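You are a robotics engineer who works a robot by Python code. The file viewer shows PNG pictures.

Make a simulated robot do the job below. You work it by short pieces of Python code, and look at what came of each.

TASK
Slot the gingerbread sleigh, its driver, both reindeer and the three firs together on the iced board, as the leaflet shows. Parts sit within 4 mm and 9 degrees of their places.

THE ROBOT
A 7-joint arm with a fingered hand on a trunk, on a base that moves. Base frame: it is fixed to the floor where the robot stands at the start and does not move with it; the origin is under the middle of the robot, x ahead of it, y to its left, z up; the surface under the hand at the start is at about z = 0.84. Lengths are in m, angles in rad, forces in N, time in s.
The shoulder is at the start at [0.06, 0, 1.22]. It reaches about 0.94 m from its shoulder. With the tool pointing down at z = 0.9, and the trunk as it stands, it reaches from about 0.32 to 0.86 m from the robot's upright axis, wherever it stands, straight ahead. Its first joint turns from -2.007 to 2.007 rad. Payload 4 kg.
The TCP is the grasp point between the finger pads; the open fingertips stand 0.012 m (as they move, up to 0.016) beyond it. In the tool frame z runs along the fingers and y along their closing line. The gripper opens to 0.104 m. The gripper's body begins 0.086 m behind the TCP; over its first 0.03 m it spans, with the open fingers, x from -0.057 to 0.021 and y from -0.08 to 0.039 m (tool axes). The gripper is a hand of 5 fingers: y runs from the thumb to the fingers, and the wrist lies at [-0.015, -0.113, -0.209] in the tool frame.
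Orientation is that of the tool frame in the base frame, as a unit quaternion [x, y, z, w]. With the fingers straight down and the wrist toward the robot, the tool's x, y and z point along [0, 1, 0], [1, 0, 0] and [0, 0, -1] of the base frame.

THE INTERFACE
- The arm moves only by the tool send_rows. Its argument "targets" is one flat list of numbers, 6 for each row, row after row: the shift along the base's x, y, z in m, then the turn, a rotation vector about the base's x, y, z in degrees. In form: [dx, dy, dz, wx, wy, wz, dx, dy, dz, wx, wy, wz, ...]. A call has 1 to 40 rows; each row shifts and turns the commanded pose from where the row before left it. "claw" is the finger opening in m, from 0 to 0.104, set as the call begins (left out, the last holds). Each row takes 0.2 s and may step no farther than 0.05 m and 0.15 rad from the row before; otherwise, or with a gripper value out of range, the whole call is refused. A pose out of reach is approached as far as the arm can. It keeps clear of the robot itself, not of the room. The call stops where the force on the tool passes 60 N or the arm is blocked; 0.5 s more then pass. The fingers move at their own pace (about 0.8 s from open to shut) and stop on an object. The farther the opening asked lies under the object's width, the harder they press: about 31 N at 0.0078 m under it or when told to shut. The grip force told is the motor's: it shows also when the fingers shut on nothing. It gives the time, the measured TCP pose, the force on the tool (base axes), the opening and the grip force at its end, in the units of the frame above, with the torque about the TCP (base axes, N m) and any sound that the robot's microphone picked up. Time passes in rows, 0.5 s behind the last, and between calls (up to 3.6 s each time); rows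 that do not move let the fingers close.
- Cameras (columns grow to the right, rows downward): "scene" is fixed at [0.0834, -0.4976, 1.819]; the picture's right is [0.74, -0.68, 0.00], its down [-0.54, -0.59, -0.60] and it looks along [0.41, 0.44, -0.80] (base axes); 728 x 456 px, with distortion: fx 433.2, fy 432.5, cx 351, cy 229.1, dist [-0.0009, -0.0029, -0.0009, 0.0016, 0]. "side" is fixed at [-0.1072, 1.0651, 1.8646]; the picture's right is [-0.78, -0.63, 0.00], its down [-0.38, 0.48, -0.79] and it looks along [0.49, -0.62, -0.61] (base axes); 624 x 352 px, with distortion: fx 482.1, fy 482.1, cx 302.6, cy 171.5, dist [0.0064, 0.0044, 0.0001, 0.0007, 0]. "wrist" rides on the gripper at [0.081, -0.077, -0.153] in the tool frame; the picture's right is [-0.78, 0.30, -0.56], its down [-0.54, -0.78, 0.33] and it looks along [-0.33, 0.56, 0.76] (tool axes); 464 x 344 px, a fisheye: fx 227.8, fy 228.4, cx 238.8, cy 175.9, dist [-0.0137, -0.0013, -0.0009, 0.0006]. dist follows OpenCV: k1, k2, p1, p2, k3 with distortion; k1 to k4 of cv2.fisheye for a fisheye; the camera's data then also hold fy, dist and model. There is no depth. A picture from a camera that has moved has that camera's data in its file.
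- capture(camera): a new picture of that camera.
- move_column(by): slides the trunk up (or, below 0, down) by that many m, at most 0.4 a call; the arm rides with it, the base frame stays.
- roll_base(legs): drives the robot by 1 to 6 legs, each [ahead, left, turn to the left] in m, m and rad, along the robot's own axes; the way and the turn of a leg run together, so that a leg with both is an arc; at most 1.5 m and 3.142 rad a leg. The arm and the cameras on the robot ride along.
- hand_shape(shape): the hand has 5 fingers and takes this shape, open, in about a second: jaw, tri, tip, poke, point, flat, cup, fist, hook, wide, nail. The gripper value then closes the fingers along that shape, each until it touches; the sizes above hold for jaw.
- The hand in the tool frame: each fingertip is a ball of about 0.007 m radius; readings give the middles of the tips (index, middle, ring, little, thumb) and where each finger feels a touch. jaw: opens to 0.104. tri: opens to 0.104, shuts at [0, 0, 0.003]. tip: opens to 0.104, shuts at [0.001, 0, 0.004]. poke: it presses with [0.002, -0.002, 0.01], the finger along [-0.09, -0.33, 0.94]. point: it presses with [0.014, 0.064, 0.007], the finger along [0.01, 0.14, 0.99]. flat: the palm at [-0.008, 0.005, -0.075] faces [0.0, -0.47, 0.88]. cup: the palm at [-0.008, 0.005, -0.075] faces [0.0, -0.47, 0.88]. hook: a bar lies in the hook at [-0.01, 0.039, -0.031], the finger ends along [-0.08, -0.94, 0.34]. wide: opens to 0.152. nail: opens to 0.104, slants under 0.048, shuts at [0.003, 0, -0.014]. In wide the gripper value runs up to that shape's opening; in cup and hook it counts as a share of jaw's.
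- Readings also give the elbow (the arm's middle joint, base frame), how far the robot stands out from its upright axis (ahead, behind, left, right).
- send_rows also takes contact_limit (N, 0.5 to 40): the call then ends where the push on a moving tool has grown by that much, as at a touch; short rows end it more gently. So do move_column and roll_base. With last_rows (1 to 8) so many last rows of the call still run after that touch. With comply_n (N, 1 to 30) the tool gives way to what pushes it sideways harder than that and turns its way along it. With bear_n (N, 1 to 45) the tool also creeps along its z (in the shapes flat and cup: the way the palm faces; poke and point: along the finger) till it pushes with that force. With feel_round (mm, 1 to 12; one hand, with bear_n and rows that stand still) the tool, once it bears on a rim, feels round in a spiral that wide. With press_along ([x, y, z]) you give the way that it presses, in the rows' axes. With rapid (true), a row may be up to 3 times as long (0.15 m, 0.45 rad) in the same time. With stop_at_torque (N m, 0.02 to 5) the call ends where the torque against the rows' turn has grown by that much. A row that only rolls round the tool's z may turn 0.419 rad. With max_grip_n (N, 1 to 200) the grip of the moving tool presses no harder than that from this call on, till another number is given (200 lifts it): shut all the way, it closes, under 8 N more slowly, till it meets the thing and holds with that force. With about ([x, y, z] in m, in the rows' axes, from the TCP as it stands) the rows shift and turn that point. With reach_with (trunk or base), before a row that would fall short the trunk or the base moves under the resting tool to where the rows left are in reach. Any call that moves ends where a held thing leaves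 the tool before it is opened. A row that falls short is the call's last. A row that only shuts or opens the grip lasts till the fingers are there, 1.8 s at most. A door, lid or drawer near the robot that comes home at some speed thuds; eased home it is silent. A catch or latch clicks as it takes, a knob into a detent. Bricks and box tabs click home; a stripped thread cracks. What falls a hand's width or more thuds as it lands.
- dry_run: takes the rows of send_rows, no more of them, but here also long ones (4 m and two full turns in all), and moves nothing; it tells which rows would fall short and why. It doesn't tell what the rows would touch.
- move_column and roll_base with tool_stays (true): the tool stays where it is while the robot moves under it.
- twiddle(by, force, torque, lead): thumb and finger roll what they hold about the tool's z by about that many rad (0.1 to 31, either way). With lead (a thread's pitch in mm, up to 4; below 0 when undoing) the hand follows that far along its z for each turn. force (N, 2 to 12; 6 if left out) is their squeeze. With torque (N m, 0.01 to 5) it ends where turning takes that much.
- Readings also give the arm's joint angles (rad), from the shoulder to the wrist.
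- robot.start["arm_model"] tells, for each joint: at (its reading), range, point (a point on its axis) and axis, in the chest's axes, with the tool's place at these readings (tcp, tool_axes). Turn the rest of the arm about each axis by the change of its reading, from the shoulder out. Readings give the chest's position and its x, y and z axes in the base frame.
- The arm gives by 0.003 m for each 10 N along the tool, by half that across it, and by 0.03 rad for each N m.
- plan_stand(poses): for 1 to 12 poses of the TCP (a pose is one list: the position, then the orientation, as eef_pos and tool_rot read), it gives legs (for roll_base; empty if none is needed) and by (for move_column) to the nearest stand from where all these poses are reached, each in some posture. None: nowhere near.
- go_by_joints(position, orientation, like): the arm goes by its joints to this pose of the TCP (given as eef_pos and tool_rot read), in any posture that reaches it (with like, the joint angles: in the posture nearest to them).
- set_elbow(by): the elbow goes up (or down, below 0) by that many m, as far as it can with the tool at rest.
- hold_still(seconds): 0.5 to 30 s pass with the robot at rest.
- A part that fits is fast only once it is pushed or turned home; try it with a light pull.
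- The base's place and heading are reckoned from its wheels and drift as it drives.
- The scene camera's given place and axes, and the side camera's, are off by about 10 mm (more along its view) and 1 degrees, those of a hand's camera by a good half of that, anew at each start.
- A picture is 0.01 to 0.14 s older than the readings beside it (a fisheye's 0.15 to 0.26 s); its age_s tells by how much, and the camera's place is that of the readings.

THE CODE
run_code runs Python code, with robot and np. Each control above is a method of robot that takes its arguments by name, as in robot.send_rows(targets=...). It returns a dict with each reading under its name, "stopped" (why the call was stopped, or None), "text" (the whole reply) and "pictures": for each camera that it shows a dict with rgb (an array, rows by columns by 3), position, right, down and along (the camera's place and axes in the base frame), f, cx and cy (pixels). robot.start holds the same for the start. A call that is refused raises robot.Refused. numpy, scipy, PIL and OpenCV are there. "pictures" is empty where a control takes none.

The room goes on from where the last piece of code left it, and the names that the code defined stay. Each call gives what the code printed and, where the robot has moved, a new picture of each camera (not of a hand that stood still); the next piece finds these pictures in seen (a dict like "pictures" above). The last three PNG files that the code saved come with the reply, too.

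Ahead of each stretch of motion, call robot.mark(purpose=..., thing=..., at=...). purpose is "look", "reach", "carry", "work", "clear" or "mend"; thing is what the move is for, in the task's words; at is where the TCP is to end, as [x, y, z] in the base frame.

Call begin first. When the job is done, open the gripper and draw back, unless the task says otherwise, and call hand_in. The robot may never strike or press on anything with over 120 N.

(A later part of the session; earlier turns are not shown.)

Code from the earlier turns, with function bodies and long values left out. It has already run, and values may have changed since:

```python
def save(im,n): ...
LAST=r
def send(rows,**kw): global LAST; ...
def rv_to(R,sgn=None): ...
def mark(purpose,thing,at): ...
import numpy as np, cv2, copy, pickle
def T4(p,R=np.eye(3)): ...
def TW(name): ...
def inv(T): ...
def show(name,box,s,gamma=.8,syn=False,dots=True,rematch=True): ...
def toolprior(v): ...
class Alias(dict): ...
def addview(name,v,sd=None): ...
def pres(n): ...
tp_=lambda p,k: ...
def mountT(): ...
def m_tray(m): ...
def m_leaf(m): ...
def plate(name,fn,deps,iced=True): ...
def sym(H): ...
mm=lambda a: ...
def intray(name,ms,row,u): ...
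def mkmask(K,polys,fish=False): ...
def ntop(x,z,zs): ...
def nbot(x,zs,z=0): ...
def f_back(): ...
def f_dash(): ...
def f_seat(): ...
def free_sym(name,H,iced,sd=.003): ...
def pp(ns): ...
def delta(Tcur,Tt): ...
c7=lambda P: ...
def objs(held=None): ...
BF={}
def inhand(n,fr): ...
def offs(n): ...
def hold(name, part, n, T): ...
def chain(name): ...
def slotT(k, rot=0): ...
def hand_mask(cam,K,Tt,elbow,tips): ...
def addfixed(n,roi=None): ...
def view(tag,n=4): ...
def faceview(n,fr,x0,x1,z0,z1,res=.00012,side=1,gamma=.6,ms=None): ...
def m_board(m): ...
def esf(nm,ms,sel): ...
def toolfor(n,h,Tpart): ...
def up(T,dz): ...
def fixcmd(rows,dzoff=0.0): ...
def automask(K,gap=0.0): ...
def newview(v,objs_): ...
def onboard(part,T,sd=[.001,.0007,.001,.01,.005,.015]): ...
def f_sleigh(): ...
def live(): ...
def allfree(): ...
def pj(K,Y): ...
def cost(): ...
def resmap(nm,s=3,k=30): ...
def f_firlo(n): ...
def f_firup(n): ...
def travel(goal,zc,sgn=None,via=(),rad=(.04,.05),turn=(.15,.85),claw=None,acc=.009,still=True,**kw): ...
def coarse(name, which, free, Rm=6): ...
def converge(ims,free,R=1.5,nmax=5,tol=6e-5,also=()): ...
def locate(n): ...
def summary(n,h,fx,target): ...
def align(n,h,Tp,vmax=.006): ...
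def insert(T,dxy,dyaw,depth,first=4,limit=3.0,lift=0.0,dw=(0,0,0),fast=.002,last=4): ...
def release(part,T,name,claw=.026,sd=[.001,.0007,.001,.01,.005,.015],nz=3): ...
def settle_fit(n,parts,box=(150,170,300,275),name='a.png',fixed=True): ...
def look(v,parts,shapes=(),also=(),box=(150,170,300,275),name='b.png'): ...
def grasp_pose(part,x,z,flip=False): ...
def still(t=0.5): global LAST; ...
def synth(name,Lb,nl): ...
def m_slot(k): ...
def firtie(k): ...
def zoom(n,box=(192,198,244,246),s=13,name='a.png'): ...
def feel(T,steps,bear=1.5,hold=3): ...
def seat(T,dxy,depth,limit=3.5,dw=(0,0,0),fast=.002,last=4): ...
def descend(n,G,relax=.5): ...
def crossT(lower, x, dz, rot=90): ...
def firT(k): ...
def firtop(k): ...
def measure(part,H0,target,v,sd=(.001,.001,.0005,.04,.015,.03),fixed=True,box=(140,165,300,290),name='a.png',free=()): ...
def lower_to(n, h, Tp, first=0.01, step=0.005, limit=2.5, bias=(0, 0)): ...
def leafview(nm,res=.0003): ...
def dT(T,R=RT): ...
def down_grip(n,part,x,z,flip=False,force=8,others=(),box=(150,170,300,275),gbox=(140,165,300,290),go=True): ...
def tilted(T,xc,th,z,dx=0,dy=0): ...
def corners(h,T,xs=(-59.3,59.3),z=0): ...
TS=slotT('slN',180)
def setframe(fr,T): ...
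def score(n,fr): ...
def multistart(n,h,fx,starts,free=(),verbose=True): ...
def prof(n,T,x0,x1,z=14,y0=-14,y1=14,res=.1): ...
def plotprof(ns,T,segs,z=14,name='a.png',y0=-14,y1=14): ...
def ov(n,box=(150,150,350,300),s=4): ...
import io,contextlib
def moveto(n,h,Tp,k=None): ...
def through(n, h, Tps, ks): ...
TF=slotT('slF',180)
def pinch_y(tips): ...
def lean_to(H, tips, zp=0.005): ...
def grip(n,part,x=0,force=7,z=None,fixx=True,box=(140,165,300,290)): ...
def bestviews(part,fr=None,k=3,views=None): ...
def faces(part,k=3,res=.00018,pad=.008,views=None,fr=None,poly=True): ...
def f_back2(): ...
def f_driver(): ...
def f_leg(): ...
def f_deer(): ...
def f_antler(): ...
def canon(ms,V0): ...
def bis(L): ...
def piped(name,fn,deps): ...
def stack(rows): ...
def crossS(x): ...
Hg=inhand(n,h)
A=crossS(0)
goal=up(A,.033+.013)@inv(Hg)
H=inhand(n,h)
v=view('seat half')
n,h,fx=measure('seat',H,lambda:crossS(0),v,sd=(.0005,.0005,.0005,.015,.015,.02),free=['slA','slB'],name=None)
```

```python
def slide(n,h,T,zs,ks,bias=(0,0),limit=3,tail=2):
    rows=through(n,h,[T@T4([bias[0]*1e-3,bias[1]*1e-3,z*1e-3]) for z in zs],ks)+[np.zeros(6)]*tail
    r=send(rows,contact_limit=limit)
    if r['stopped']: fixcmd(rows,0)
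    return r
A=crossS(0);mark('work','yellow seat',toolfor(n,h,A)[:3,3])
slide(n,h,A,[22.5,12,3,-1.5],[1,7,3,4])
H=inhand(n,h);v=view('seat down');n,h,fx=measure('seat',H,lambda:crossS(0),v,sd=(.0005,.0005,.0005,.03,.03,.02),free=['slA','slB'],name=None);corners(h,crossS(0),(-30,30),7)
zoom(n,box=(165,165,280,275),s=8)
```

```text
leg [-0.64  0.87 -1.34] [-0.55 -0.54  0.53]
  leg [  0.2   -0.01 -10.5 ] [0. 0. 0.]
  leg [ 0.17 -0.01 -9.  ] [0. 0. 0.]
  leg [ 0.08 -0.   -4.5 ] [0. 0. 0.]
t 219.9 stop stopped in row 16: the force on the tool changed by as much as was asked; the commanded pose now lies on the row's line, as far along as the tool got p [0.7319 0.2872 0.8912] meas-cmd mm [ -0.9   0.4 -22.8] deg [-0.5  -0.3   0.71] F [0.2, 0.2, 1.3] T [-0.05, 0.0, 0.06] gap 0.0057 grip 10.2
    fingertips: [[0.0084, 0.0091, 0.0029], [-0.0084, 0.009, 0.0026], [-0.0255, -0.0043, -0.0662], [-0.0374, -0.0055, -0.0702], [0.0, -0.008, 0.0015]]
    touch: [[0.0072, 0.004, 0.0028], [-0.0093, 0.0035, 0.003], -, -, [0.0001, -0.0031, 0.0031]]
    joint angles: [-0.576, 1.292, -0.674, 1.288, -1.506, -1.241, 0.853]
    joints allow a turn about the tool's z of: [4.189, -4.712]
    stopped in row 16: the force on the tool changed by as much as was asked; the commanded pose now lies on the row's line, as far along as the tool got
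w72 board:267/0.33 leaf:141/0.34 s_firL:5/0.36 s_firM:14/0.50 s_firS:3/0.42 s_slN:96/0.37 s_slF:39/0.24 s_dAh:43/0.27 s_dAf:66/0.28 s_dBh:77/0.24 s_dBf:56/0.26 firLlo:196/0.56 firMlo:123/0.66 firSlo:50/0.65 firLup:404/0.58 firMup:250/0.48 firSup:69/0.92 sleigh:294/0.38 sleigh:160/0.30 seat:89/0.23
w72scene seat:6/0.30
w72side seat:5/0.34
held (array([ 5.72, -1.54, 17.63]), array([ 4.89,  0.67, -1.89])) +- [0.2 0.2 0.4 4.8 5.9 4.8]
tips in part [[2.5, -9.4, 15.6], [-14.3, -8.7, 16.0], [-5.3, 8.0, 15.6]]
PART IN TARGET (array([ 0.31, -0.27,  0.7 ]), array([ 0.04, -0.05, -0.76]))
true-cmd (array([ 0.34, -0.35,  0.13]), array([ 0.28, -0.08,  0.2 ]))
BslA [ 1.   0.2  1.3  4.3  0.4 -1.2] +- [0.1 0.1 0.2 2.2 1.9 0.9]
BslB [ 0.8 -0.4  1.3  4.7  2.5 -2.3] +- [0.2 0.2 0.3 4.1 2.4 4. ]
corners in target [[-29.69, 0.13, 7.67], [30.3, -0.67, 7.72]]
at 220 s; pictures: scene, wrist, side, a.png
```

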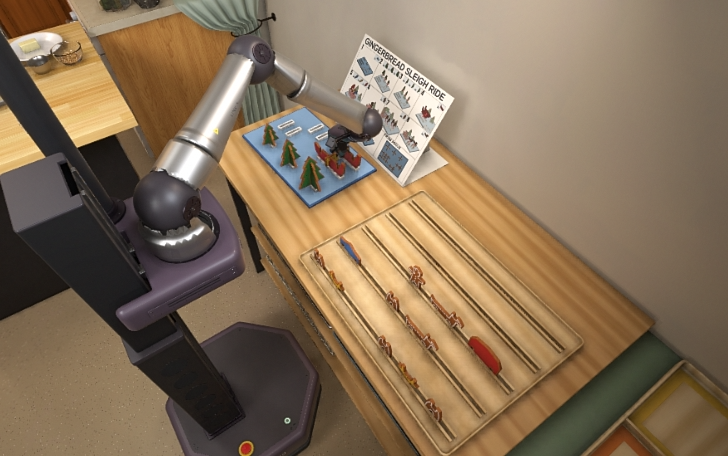

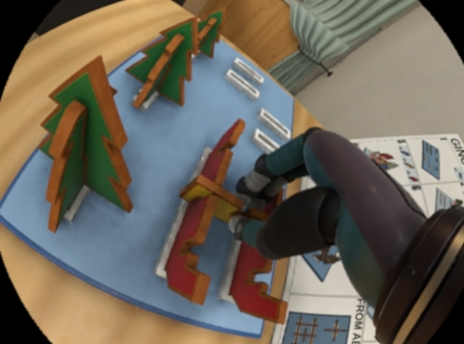

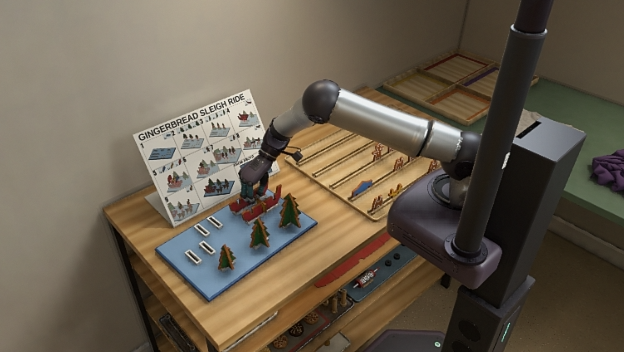

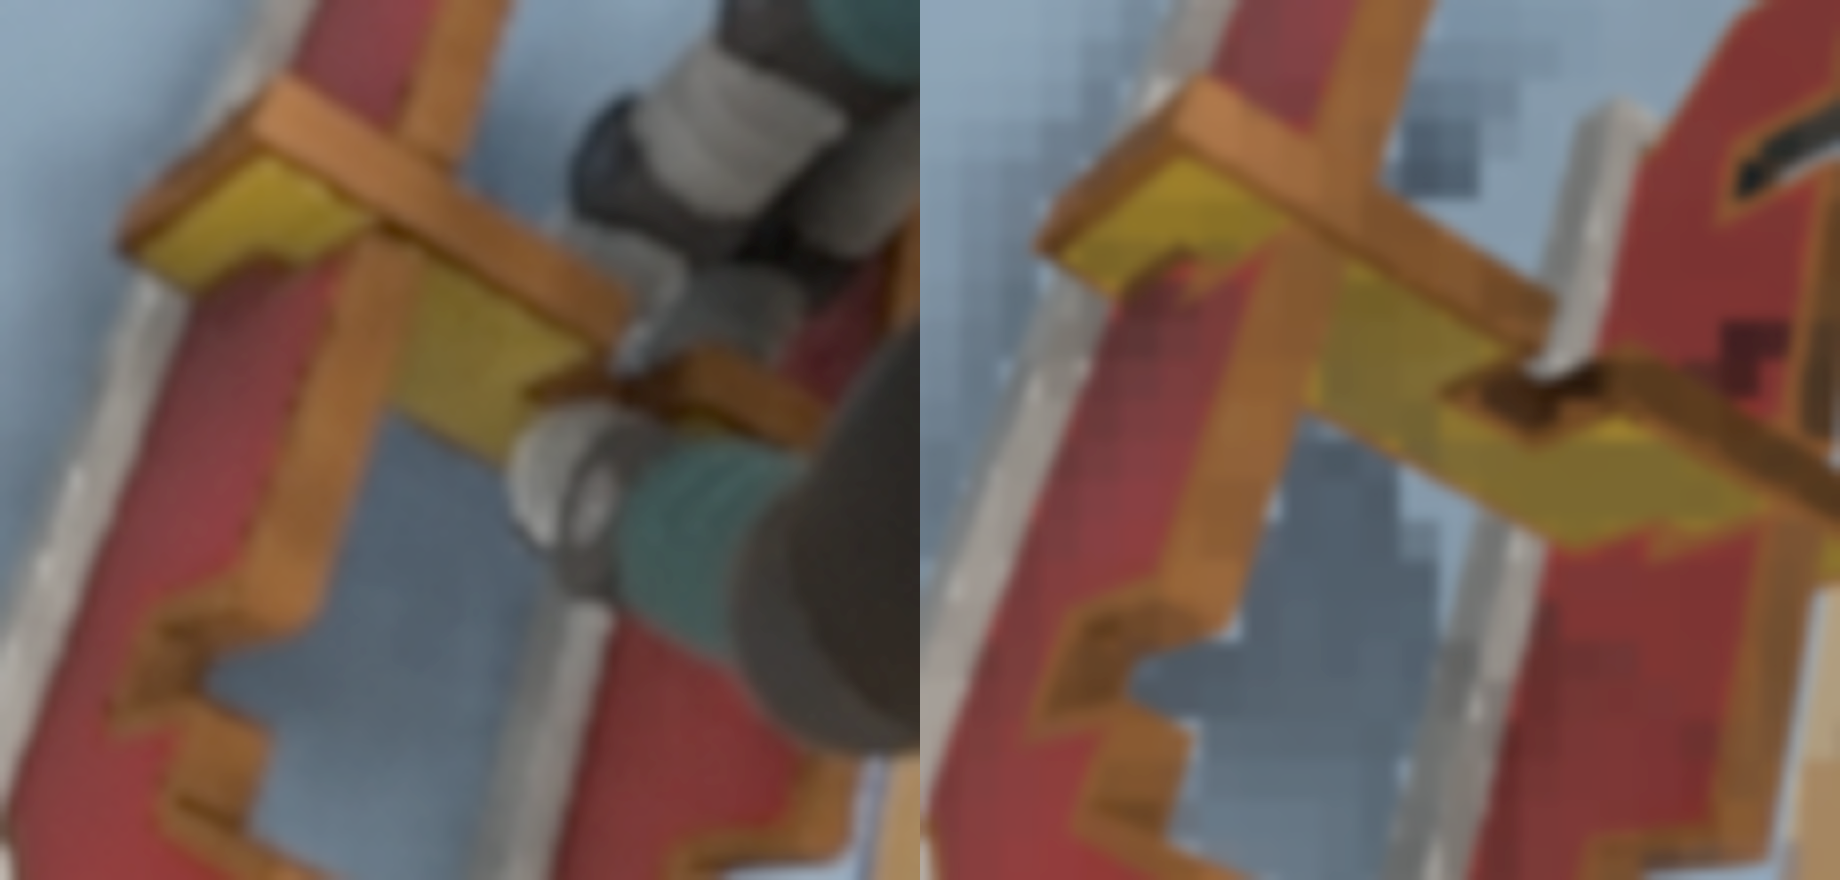

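```python
n=release('seat',crossS(0),'yellow seat',sd=[.001,.001,.001,.03,.01,.02])
settle_fit(n,['seat','slA','slB'],name=None);p,w=dT(inv(crossS(0))@TW('Bseat'),np.eye(3));print(p,w);save(show(n,(130,150,330,335),6,gamma=.7,rematch=False),'a.png')
if np.abs(p).max()<2 and LAST['finger_gap']>.02:
    G=grasp_pose('dash',0,.036);mark('reach','blue front board',G[:3,3])
    travel(up(G,.05),1.01,rad=(.05,.06),turn=(.2,.85),acc=.011)
    v=view('over dash');n=look(v,['dash','leg1'],name=None);save(show(n,(130,150,330,300),6,gamma=.7,rematch=False),'b.png')
```

```text
t 221.5 stop None p [0.732  0.2872 0.891 ] meas-cmd mm [-0.6 -0.4 -0.2] deg [0.15 0.12 0.18] F [0.6, 0.8, 0.3] T [0.01, 0.01, 0.01] gap 0.0278 grip 0.2
    mean force: [0.08, 0.22, 0.38]
    fingertips: [[0.0076, 0.0199, 0.0042], [-0.0083, 0.0201, 0.0028], [-0.0249, -0.0079, -0.0566], [-0.0355, -0.0078, -0.062], [-0.0008, -0.021, 0.0027]]
    joint angles: [-0.576, 1.292, -0.674, 1.288, -1.504, -1.241, 0.852]
    joints allow a turn about the tool's z of: [4.189, -4.712]
w73 board:265/0.33 leaf:139/0.35 s_firL:13/1.14 s_firM:15/0.79 s_firS:1/0.45 s_slN:93/0.45 s_slF:33/0.32 s_dAh:31/0.19 s_dAf:67/0.23 s_dBh:77/0.30 s_dBf:55/0.24 firLlo:204/0.51 firMlo:127/0.67 firSlo:50/0.63 firLup:397/0.59 firMup:247/0.43 firSup:57/0.88 sleigh:331/0.36 sleigh:152/0.35 seat:132/0.25
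true-cmd (array([ 0.47, -0.39, -0.07]), array([ 0.26, -0.1 ,  0.2 ]))
Bseat [  0.3  -0.2   0.9  -2.5   1.2 -12.2] +- [0.2 0.2 0.3 4.2 4.2 3.4]
BslA [ 1.   0.2  1.3  9.8  0.4 -1.3] +- [0.1 0.1 0.2 2.  1.7 0.8]
BslB [ 0.7 -0.3  1.6  8.3  4.8 -6.8] +- [0.2 0.2 0.3 4.2 2.4 4. ]
[ 0.34 -0.23  0.71] [-0.14 -0.13 -0.74]
rows 23
t 226.6 stop None p [0.5233 0.0063 0.9392] meas-cmd mm [-0.8 -0.1  0.7] deg [-0.01 -0.16  0.46] F [-0.3, 0.0, -0.3] T [0.01, -0.01, -0.01] gap 0.0278 grip 0.1
    mean force: [0.09, 0.05, -0.04]
    fingertips: [[0.0076, 0.0199, 0.0042], [-0.0083, 0.0201, 0.0028], [-0.0252, -0.0071, -0.0559], [-0.0355, -0.0078, -0.062], [-0.0008, -0.021, 0.0027]]
    joint angles: [-0.51, 1.016, -0.934, 2.356, -0.785, -0.99, 0.955]
    joints allow a turn about the tool's z of: [4.189, -5.76]
w74 board:93/0.28 tray:614/0.25 leaf:117/0.19 s_firL:18/0.28 s_slN:43/0.27 s_slF:19/0.29 dash:103/0.34 leg:75/0.32 deer:43/0.25 leg:57/0.37 antler:59/0.37 leg:15/0.71 firLlo:89/0.53 firLup:88/0.62 sleigh:108/0.39 sleigh:53/0.28 seat:83/0.36
true-cmd (array([-2.41, -0.8 ,  1.78]), array([-0.11, -0.17,  0.37]))
Tdash [-0.3  0.   0.   4.9  0.   1.2] +- [0.1 0.2 0.  3.9 0.  2.6]
Tleg1 [-6.4 -0.2  0.   0.3  0.  -0.8] +- [0.1 0.2 0.  4.  0.  3.4]
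at 227 s; pictures: scene, wrist, side, a.png, b.png
```

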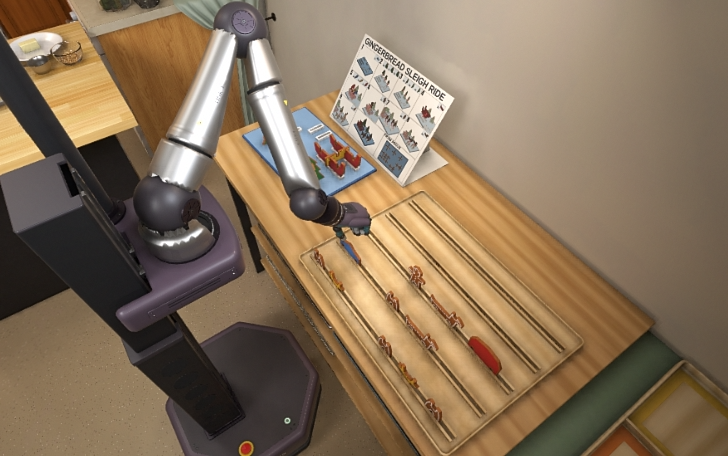

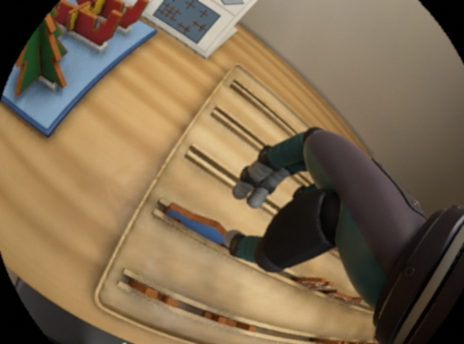

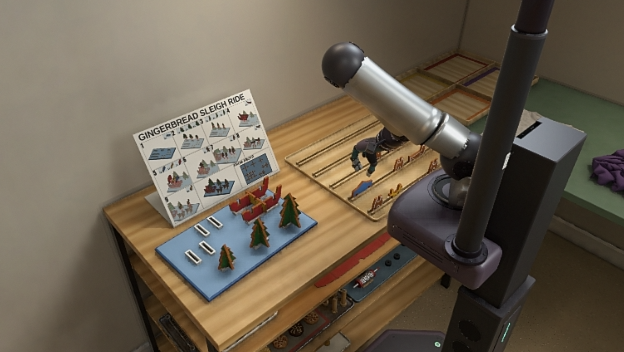

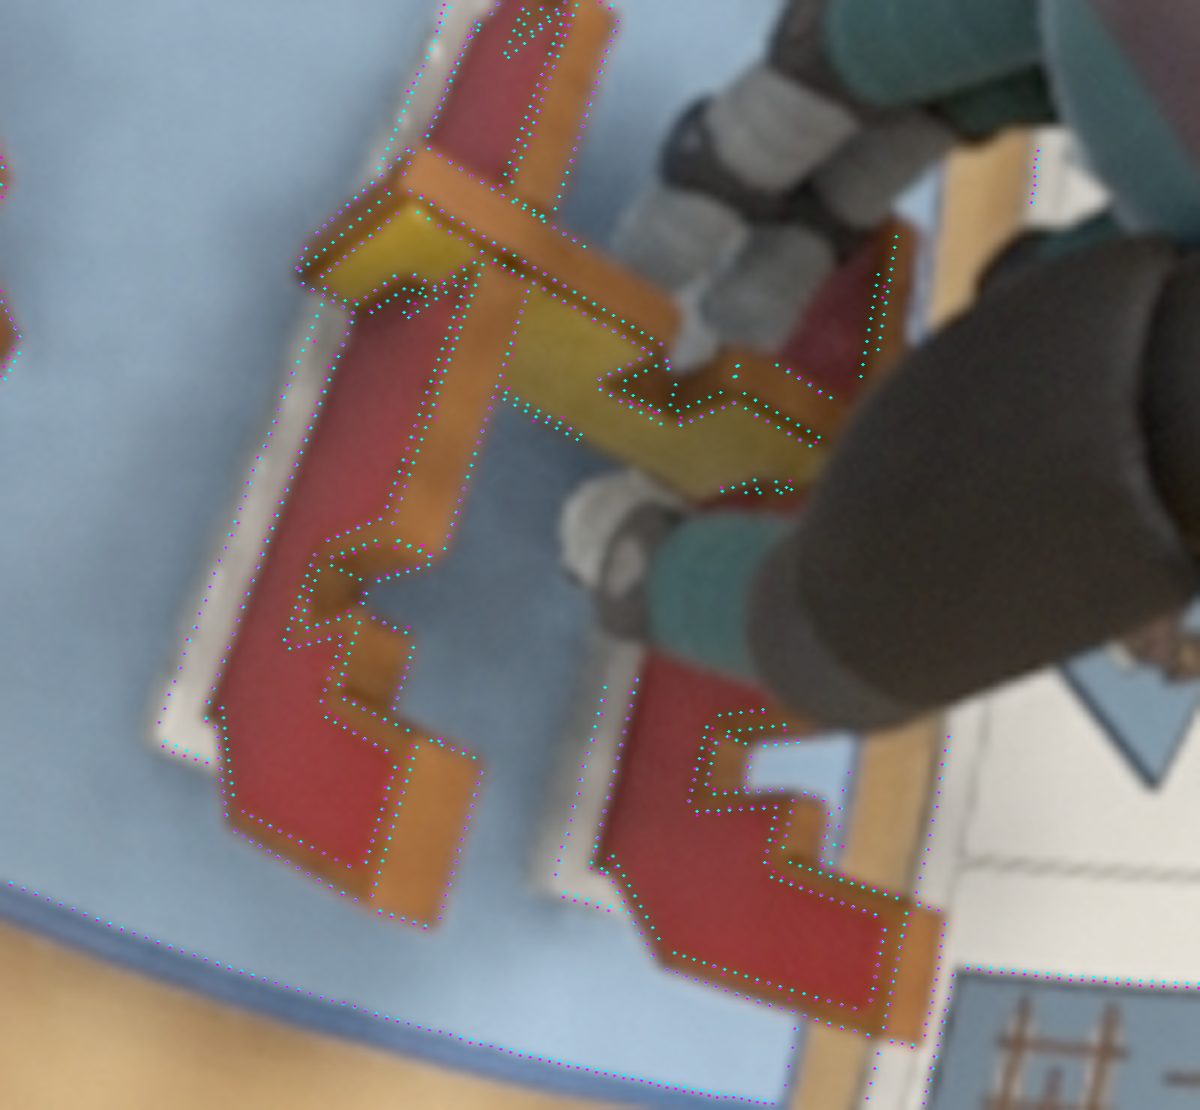

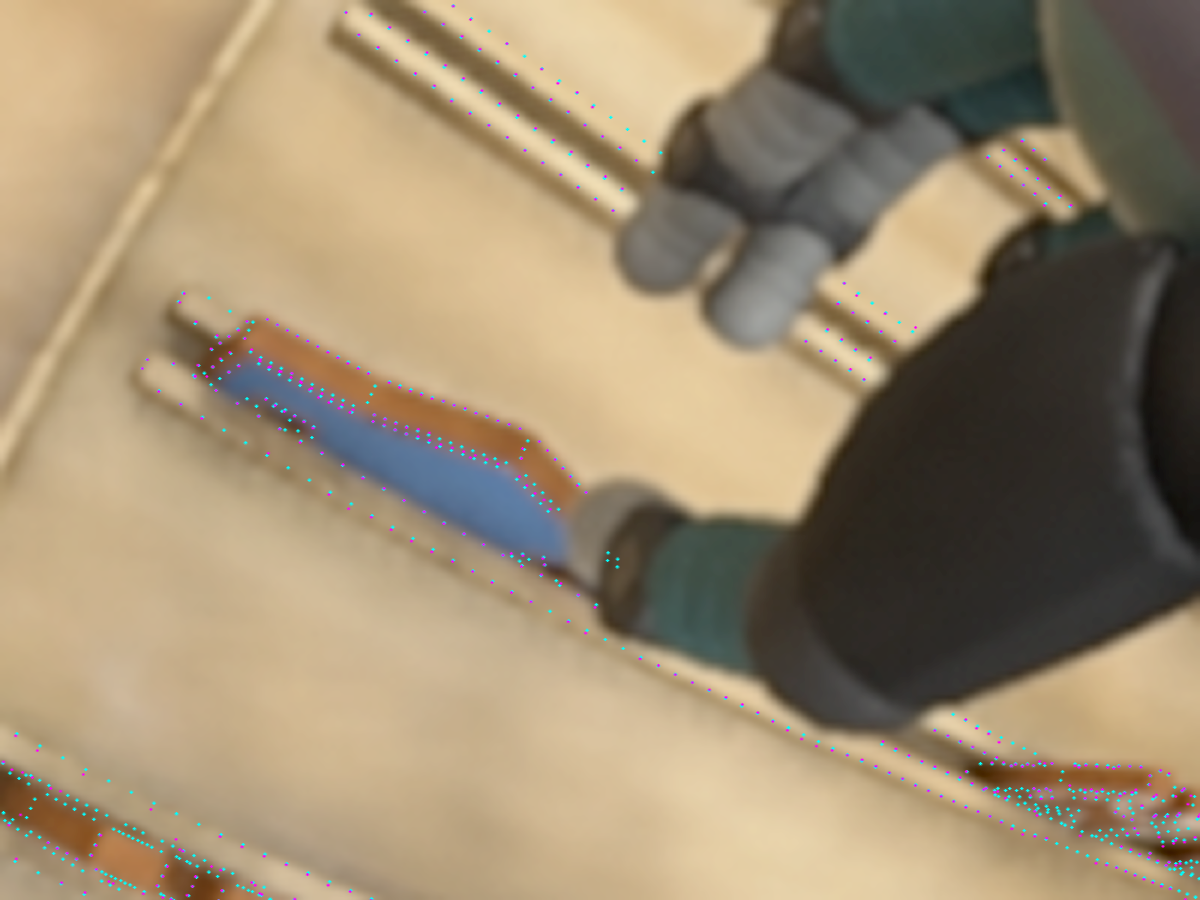

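```python
YP=-.0003
n,h,fx=down_grip(n,'dash',0,.035,force=10)
```

```text
down [ -0.    0.6 -53.3] [ 0.11  0.17 -0.36]
t 227.9 stop None p [0.5221 0.0067 0.8859] meas-cmd mm [-2.  -0.3  0.7] deg [-0.21 -0.4   0.34] F [0.5, -0.3, 0.1] T [0.04, 0.03, 0.0] gap 0.0278 grip 0.0
    mean force: [0.03, -0.28, -0.32]
    fingertips: [[0.0076, 0.0199, 0.0042], [-0.0083, 0.0201, 0.0028], [-0.0252, -0.0071, -0.0559], [-0.0355, -0.0078, -0.062], [-0.0008, -0.021, 0.0027]]
    joint angles: [-0.459, 1.199, -0.808, 2.297, -0.595, -1.056, 0.892]
    joints allow a turn about the tool's z of: [4.189, -5.061]
w75 board:87/0.24 tray:506/0.23 leaf:64/0.20 s_firL:17/0.17 s_slN:36/0.22 dash:128/0.25 leg:24/0.38 leg:57/0.25 antler:58/0.42 leg:1/0.26 firLlo:57/0.55 firLup:21/0.79 sleigh:6/0.73
true-cmd (array([-1.81, -1.12,  2.09]), array([-0.24, -0.24,  0.26]))
Tdash [-0.4 -0.1  0.   4.7  0.  -0.4] +- [0.1 0.2 0.  3.5 0.  2.1]
grip point in tool [ 0.2 -0.5  3.9] [ 0.25  0.15 -0.02]
shift [-0.2  0.2 -0.3]
t 229.8 stop None p [0.5222 0.0067 0.8859] meas-cmd mm [-1.9 -0.3  0.7] deg [-0.21 -0.4   0.34] F [-0.3, -0.6, 0.3] T [-0.01, 0.02, -0.01] gap 0.0043 grip 10.2
    mean force: [0.12, -0.13, 0.36]
    fingertips: [[0.0091, 0.0083, 0.0042], [-0.0094, 0.0064, 0.0032], [-0.0254, -0.0063, -0.0586], [-0.0358, -0.0078, -0.0627], [0.0001, -0.0093, 0.0028]]
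    touch: [[0.0087, 0.0032, 0.0034], [-0.0096, 0.0022, 0.0036], -, -, [0.0002, -0.0043, 0.0016]]
    joint angles: [-0.459, 1.199, -0.808, 2.297, -0.595, -1.056, 0.892]
    joints allow a turn about the tool's z of: [4.189, -5.061]
w76 board:87/0.22 tray:498/0.25 leaf:62/0.24 s_firL:18/0.12 s_slN:35/0.29 leg:22/0.32 leg:63/0.53 antler:56/0.42 firLlo:48/0.55 firLup:22/0.88 sleigh:5/0.59 dash:77/0.20
held (array([-0.05, -1.5 , 39.09]), array([-0.47,  0.09,  0.34])) +- [0.3 0.4 0.5 8.1 7.7 5.5]
tips in part [[9.3, -10.0, 34.8], [-9.2, -8.3, 35.8], [0.2, 7.5, 36.3]]
true-cmd (array([-1.75, -1.09,  1.33]), array([-0.23, -0.32,  0.24]))
at 230 s; pictures: scene, wrist, side, a.png
```

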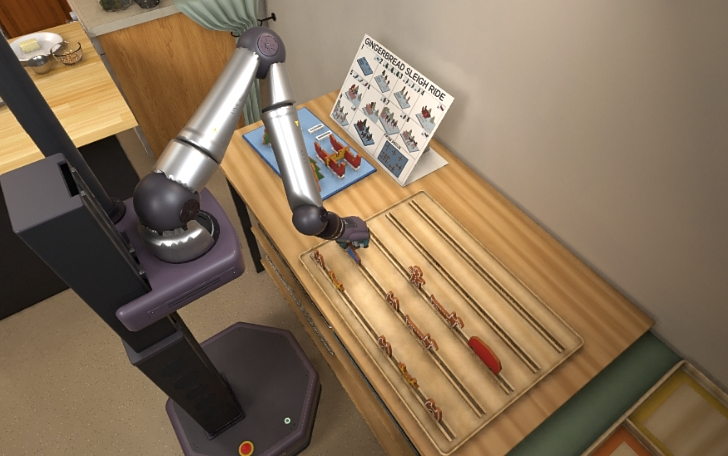

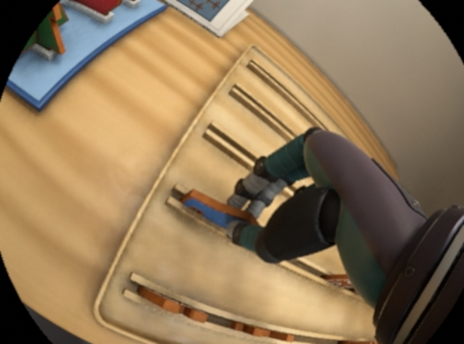

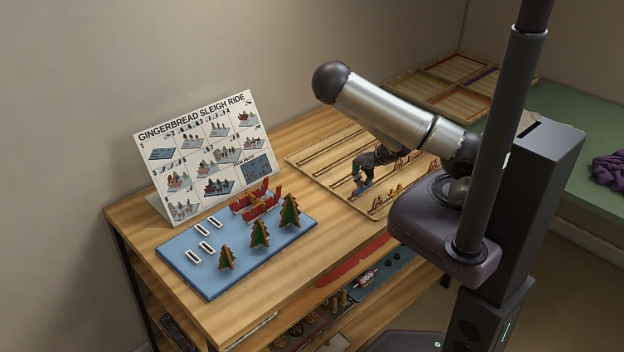

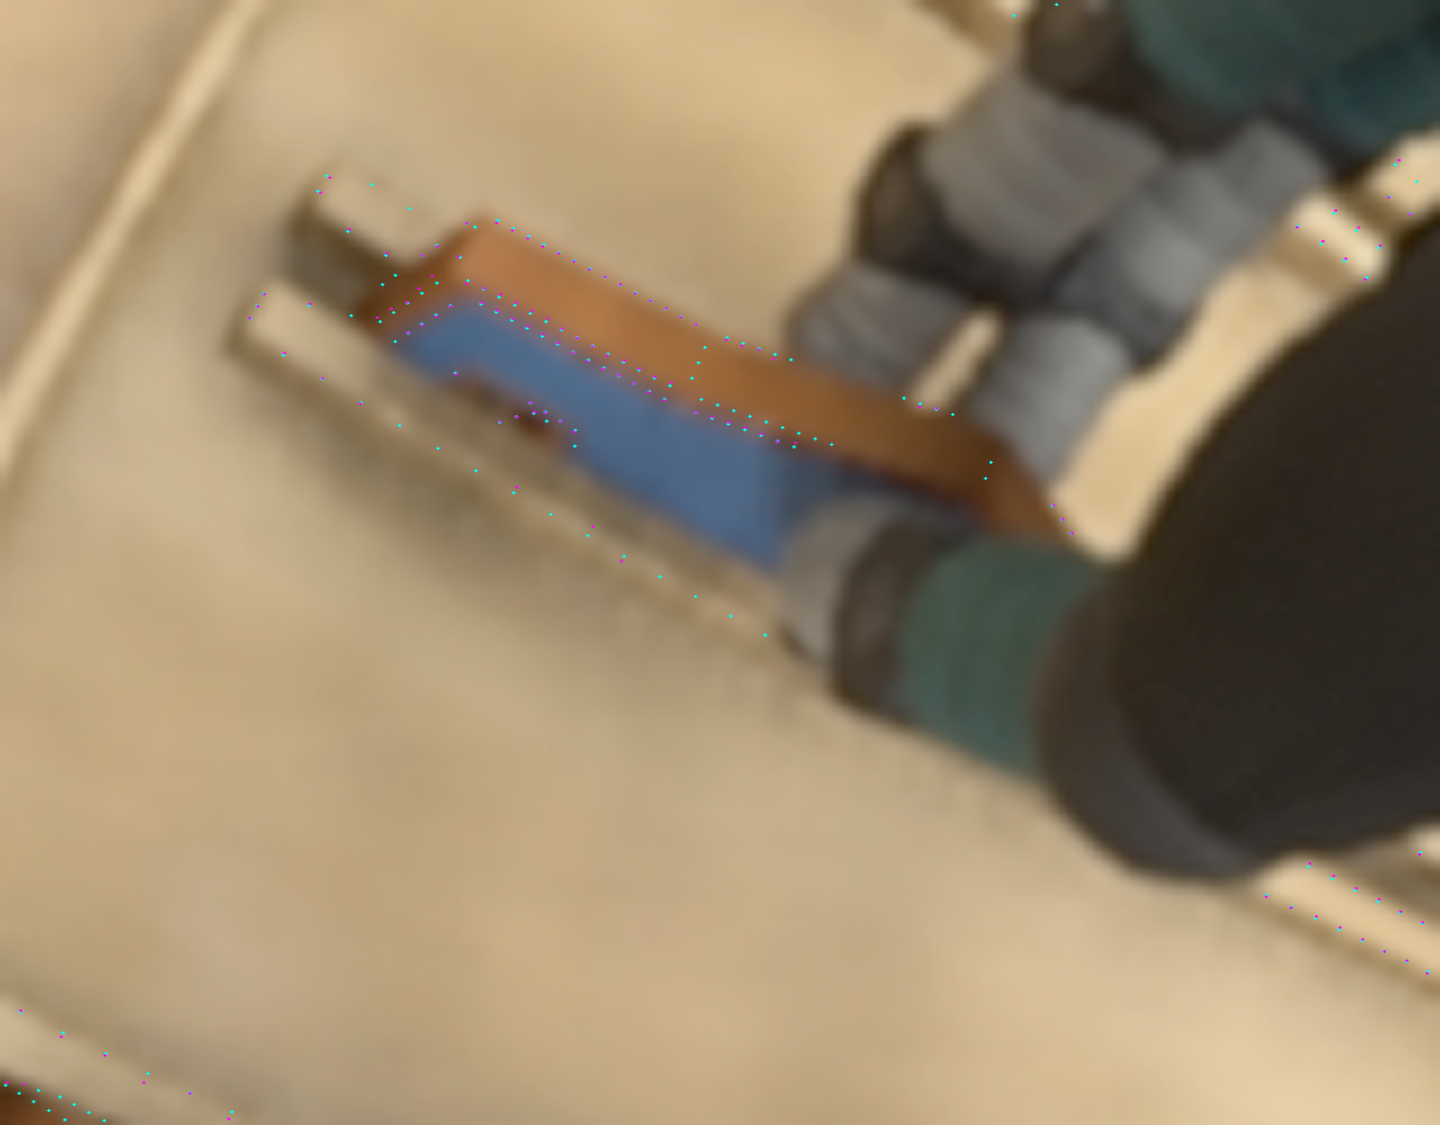

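```python
def carry(n,h,part,name,tf,hover,zc,free=(),sgn=None,rad=(.06,.05),turn=(.15,.85),via=(),box=(130,150,330,335),s=7,Tp=None,starts=[(0,0,0),(4,0,0),(-4,0,0),(0,0,3.5),(0,0,-3.5)],xs=None):
    Hg=inhand(n,h);A=tf();goal=(up(A,hover) if Tp is None else Tp)@inv(Hg);print(goal[:3,3].round(4),rv_to(goal[:3,:3],sgn).round(1))
    mark('carry',name,(A@inv(Hg))[:3,3]);travel(goal,zc,sgn=sgn,rad=rad,turn=turn,acc=.009,via=via)
    v=view(part+' hover');so=io.StringIO()
    with contextlib.redirect_stdout(so): n,h,fx=measure(part,Hg,None,v,sd=(.001,.001,.001,.07,.04,.06),free=free,name=None)
    multistart(n,h,fx,starts,free=[BF[p] for p in free]);summary(n,h,fx,tf());pp([BF[p] for p in free])
    if xs: corners(h,tf(),xs)
    save(show(n,box,s,gamma=.7,rematch=False),'a.png');return n,h,fx
n,h,fx=carry(n,h,'dash','blue front board',lambda:crossS(-.045),.046,1.03,free=['slA','slB','seat'],xs=(-30,30))
```

```text
[0.7316 0.3343 0.9582] [-1.1 -0.5 94.4]
rows 23
t 234.9 stop None p [0.7308 0.3357 0.9589] meas-cmd mm [-2.1  0.7  0.2] deg [ 0.46 -0.12  0.41] F [0.0, -0.9, 0.5] T [0.02, 0.01, -0.02] gap 0.0029 grip 10.5
    mean force: [-0.22, 0.17, -0.54]
    fingertips: [[0.0091, 0.0083, 0.0042], [-0.009, 0.0062, 0.0035], [-0.0247, -0.0036, -0.0644], [-0.0381, -0.0053, -0.072], [0.0015, -0.0104, 0.0035]]
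    touch: [[0.0087, 0.0031, 0.005], [-0.008, 0.001, 0.0038], -, -, [0.0, -0.0055, 0.0028]]
    joint angles: [-0.709, 1.168, -0.733, 1.283, -1.641, -1.232, 1.03]
    joints allow a turn about the tool's z of: [1.396, -1.571]
(0, 0, 0) 71.7 (array([ 0.45, -2.13, 38.97]), array([2.14, 0.08, 4.99]))
(4, 0, 0) 75.5 (array([ 0.53, -2.1 , 38.9 ]), array([2.12, 0.39, 4.78]))
(-4, 0, 0) 68.4 (array([ 0.5 , -2.17, 39.14]), array([2.29, 0.27, 4.97]))
(0, 0, 3.5) 70.0 (array([ 0.48, -2.18, 39.06]), array([2.27, 0.15, 5.02]))
(0, 0, -3.5) 69.1 (array([ 0.49, -2.18, 38.87]), array([2.17, 0.1 , 4.97]))
w77 board:298/0.35 leaf:42/0.13 s_firL:11/0.61 s_firM:11/0.38 s_firS:15/0.22 s_slN:89/0.28 s_slF:88/0.19 s_dAh:7/0.23 s_dAf:28/0.17 s_dBh:78/0.24 s_dBf:70/0.28 firLlo:167/0.57 firMlo:100/0.67 firSlo:74/0.30 firLup:93/0.58 firMup:177/0.40 firSup:111/0.76 sleigh:203/0.28 sleigh:152/0.27 seat:136/0.25 dash:88/0.23
w77scene dash:12/0.36
w77side dash:11/0.58
held (array([ 0.73, -2.23, 37.98]), array([1.95, 0.24, 4.43])) +- [0.1 0.2 0.4 4.2 6.3 5.2]
tips in part [[9.3, -8.7, 34.1], [-9.0, -8.0, 34.8], [0.2, 9.4, 34.2]]
PART IN TARGET (array([ 0.84, -0.24, 48.01]), array([ 1.77,  0.89, -3.68]))
true-cmd (array([-1.06, -0.08, -0.37]), array([0.61, 0.03, 0.33]))
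BslA [ 0.8  0.1  1.  -1.9  2.2 -3.7] +- [0.2 0.2 0.3 3.3 3.6 1.4]
BslB [0.7 0.1 0.3 1.  2.  0.1] +- [0.2 0.2 0.3 4.4 3.4 2.1]
Bseat [ 0.1 -0.5  0.   4.3 -1.5 -2. ] +- [0.2 0.1 0.3 4.  5.3 1.8]
corners in target [[-29.09, 1.68, 48.5], [30.78, -2.16, 47.51]]
at 235 s; pictures: scene, wrist, side, a.png
```

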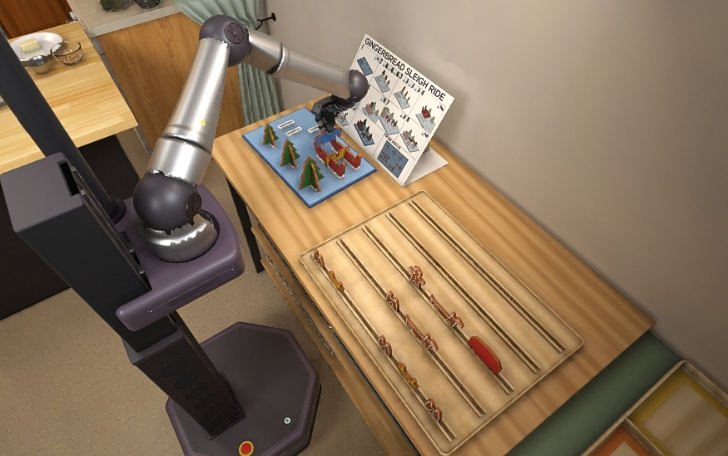

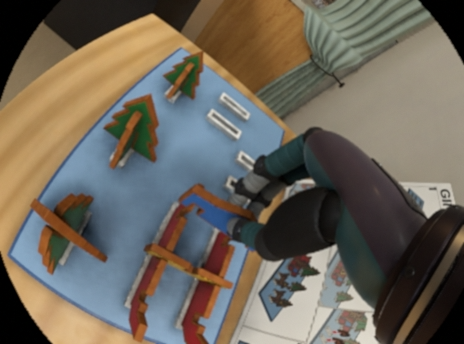

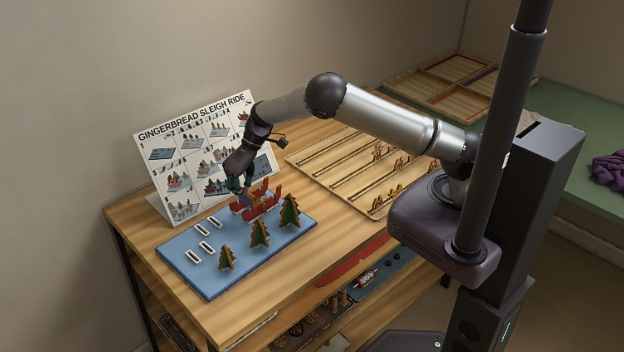

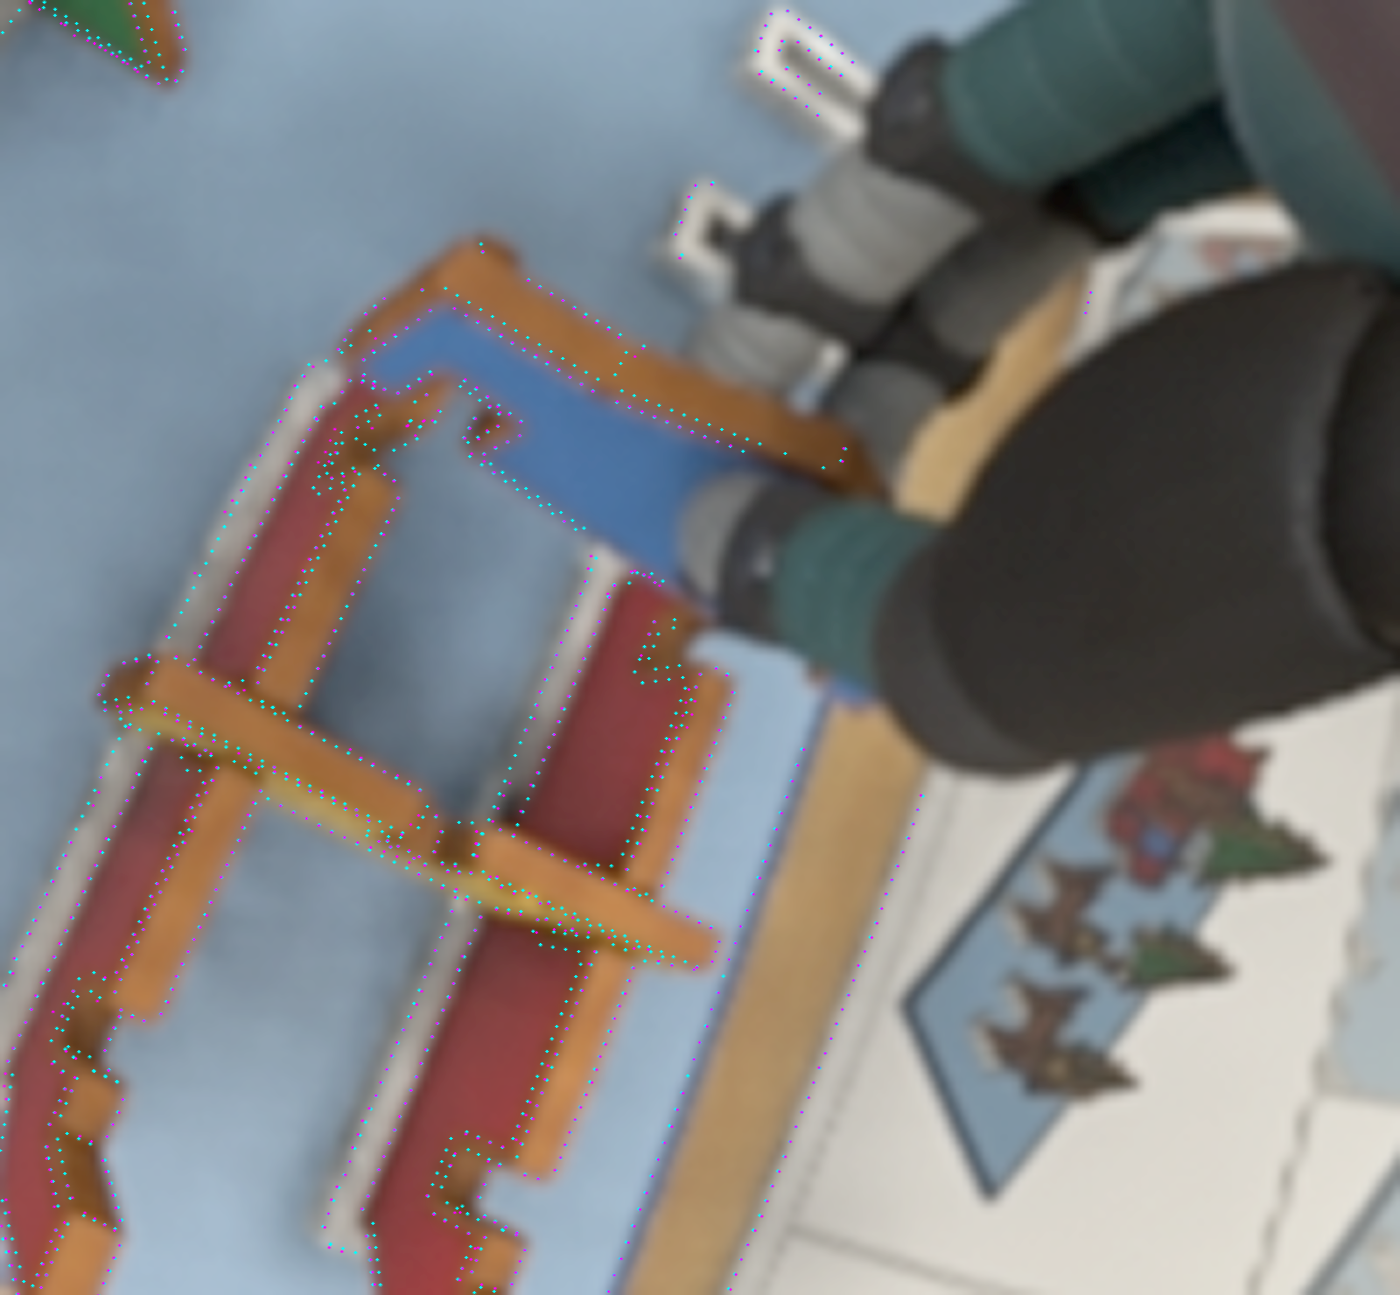

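```python
tf=lambda:crossS(-.045)
lower_to(n,h,up(tf(),.0235),first=.011,step=.0045,limit=2.5,bias=(0,-.4))
H=inhand(n,h);v=view('dash half');n,h,fx=measure('dash',H,tf,v,sd=(.0005,.0005,.0005,.015,.015,.02),free=['slA','slB','seat'],name=None);corners(h,tf(),(-30,30),7)
zoom(n,box=(165,165,280,275),s=8)
```

```text
move [  1.04  -1.06 -24.47] [1.86 0.72 3.67]
t 236.8 stop None p [0.7336 0.3342 0.9343] meas-cmd mm [-0.4  0.3  0. ] deg [0.33 0.03 0.19] F [0.2, 0.5, 0.0] T [-0.01, -0.02, 0.05] gap 0.0027 grip 10.0
    mean force: [0.24, -0.23, -0.52]
    fingertips: [[0.0091, 0.0083, 0.0042], [-0.009, 0.0062, 0.0035], [-0.0247, -0.0036, -0.0644], [-0.0381, -0.0053, -0.072], [0.0015, -0.0104, 0.0035]]
    touch: [[0.0087, 0.0036, 0.0033], [-0.0085, 0.0004, 0.0043], -, -, [0.0001, -0.0045, 0.0029]]
    joint angles: [-0.66, 1.232, -0.7, 1.211, -1.637, -1.272, 0.981]
    joints allow a turn about the tool's z of: [1.571, -1.396]
w78 board:268/0.29 leaf:43/0.14 s_firL:16/1.09 s_firM:12/0.72 s_firS:14/0.41 s_slN:86/0.35 s_slF:84/0.21 s_dAh:1/0.57 s_dAf:9/0.06 s_dBh:79/0.25 s_dBf:72/0.29 firLlo:212/0.61 firMlo:99/0.88 firSlo:68/0.33 firLup:152/0.41 firMup:194/0.41 firSup:108/0.80 sleigh:226/0.23 sleigh:127/0.25 seat:148/0.26 dash:74/0.21
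w78scene dash:9/0.17
w78side dash:11/0.35
held (array([ 0.8, -2.2, 37.8]), array([1.39, 0.33, 4.31])) +- [0.2 0.2 0.3 4.4 6.6 5.1]
tips in part [[9.2, -9.0, 33.8], [-9.0, -8.3, 34.6], [0.2, 9.1, 34.1]]
PART IN TARGET (array([-1.69, -0.3 , 24.42]), array([-0.44,  0.55,  0.2 ]))
true-cmd (array([ 0.88, -0.44,  0.54]), array([ 0.48, -0.1 ,  0.17]))
BslA [ 0.7  0.2  1.4  2.   4.2 -3.6] +- [0.1 0.1 0.2 2.4 3.2 1. ]
BslB [ 1.   0.1  0.3 -0.6  0.1 -5.3] +- [0.2 0.3 0.4 4.8 4.  2.6]
Bseat [ 0.3 -0.3  0.1  2.3  0.3 -6.2] +- [0.2 0.1 0.3 3.4 4.7 1.7]
corners in target [[-31.62, -0.35, 31.71], [28.37, -0.15, 31.13]]
at 237 s; pictures: scene, wrist, side, a.png
```

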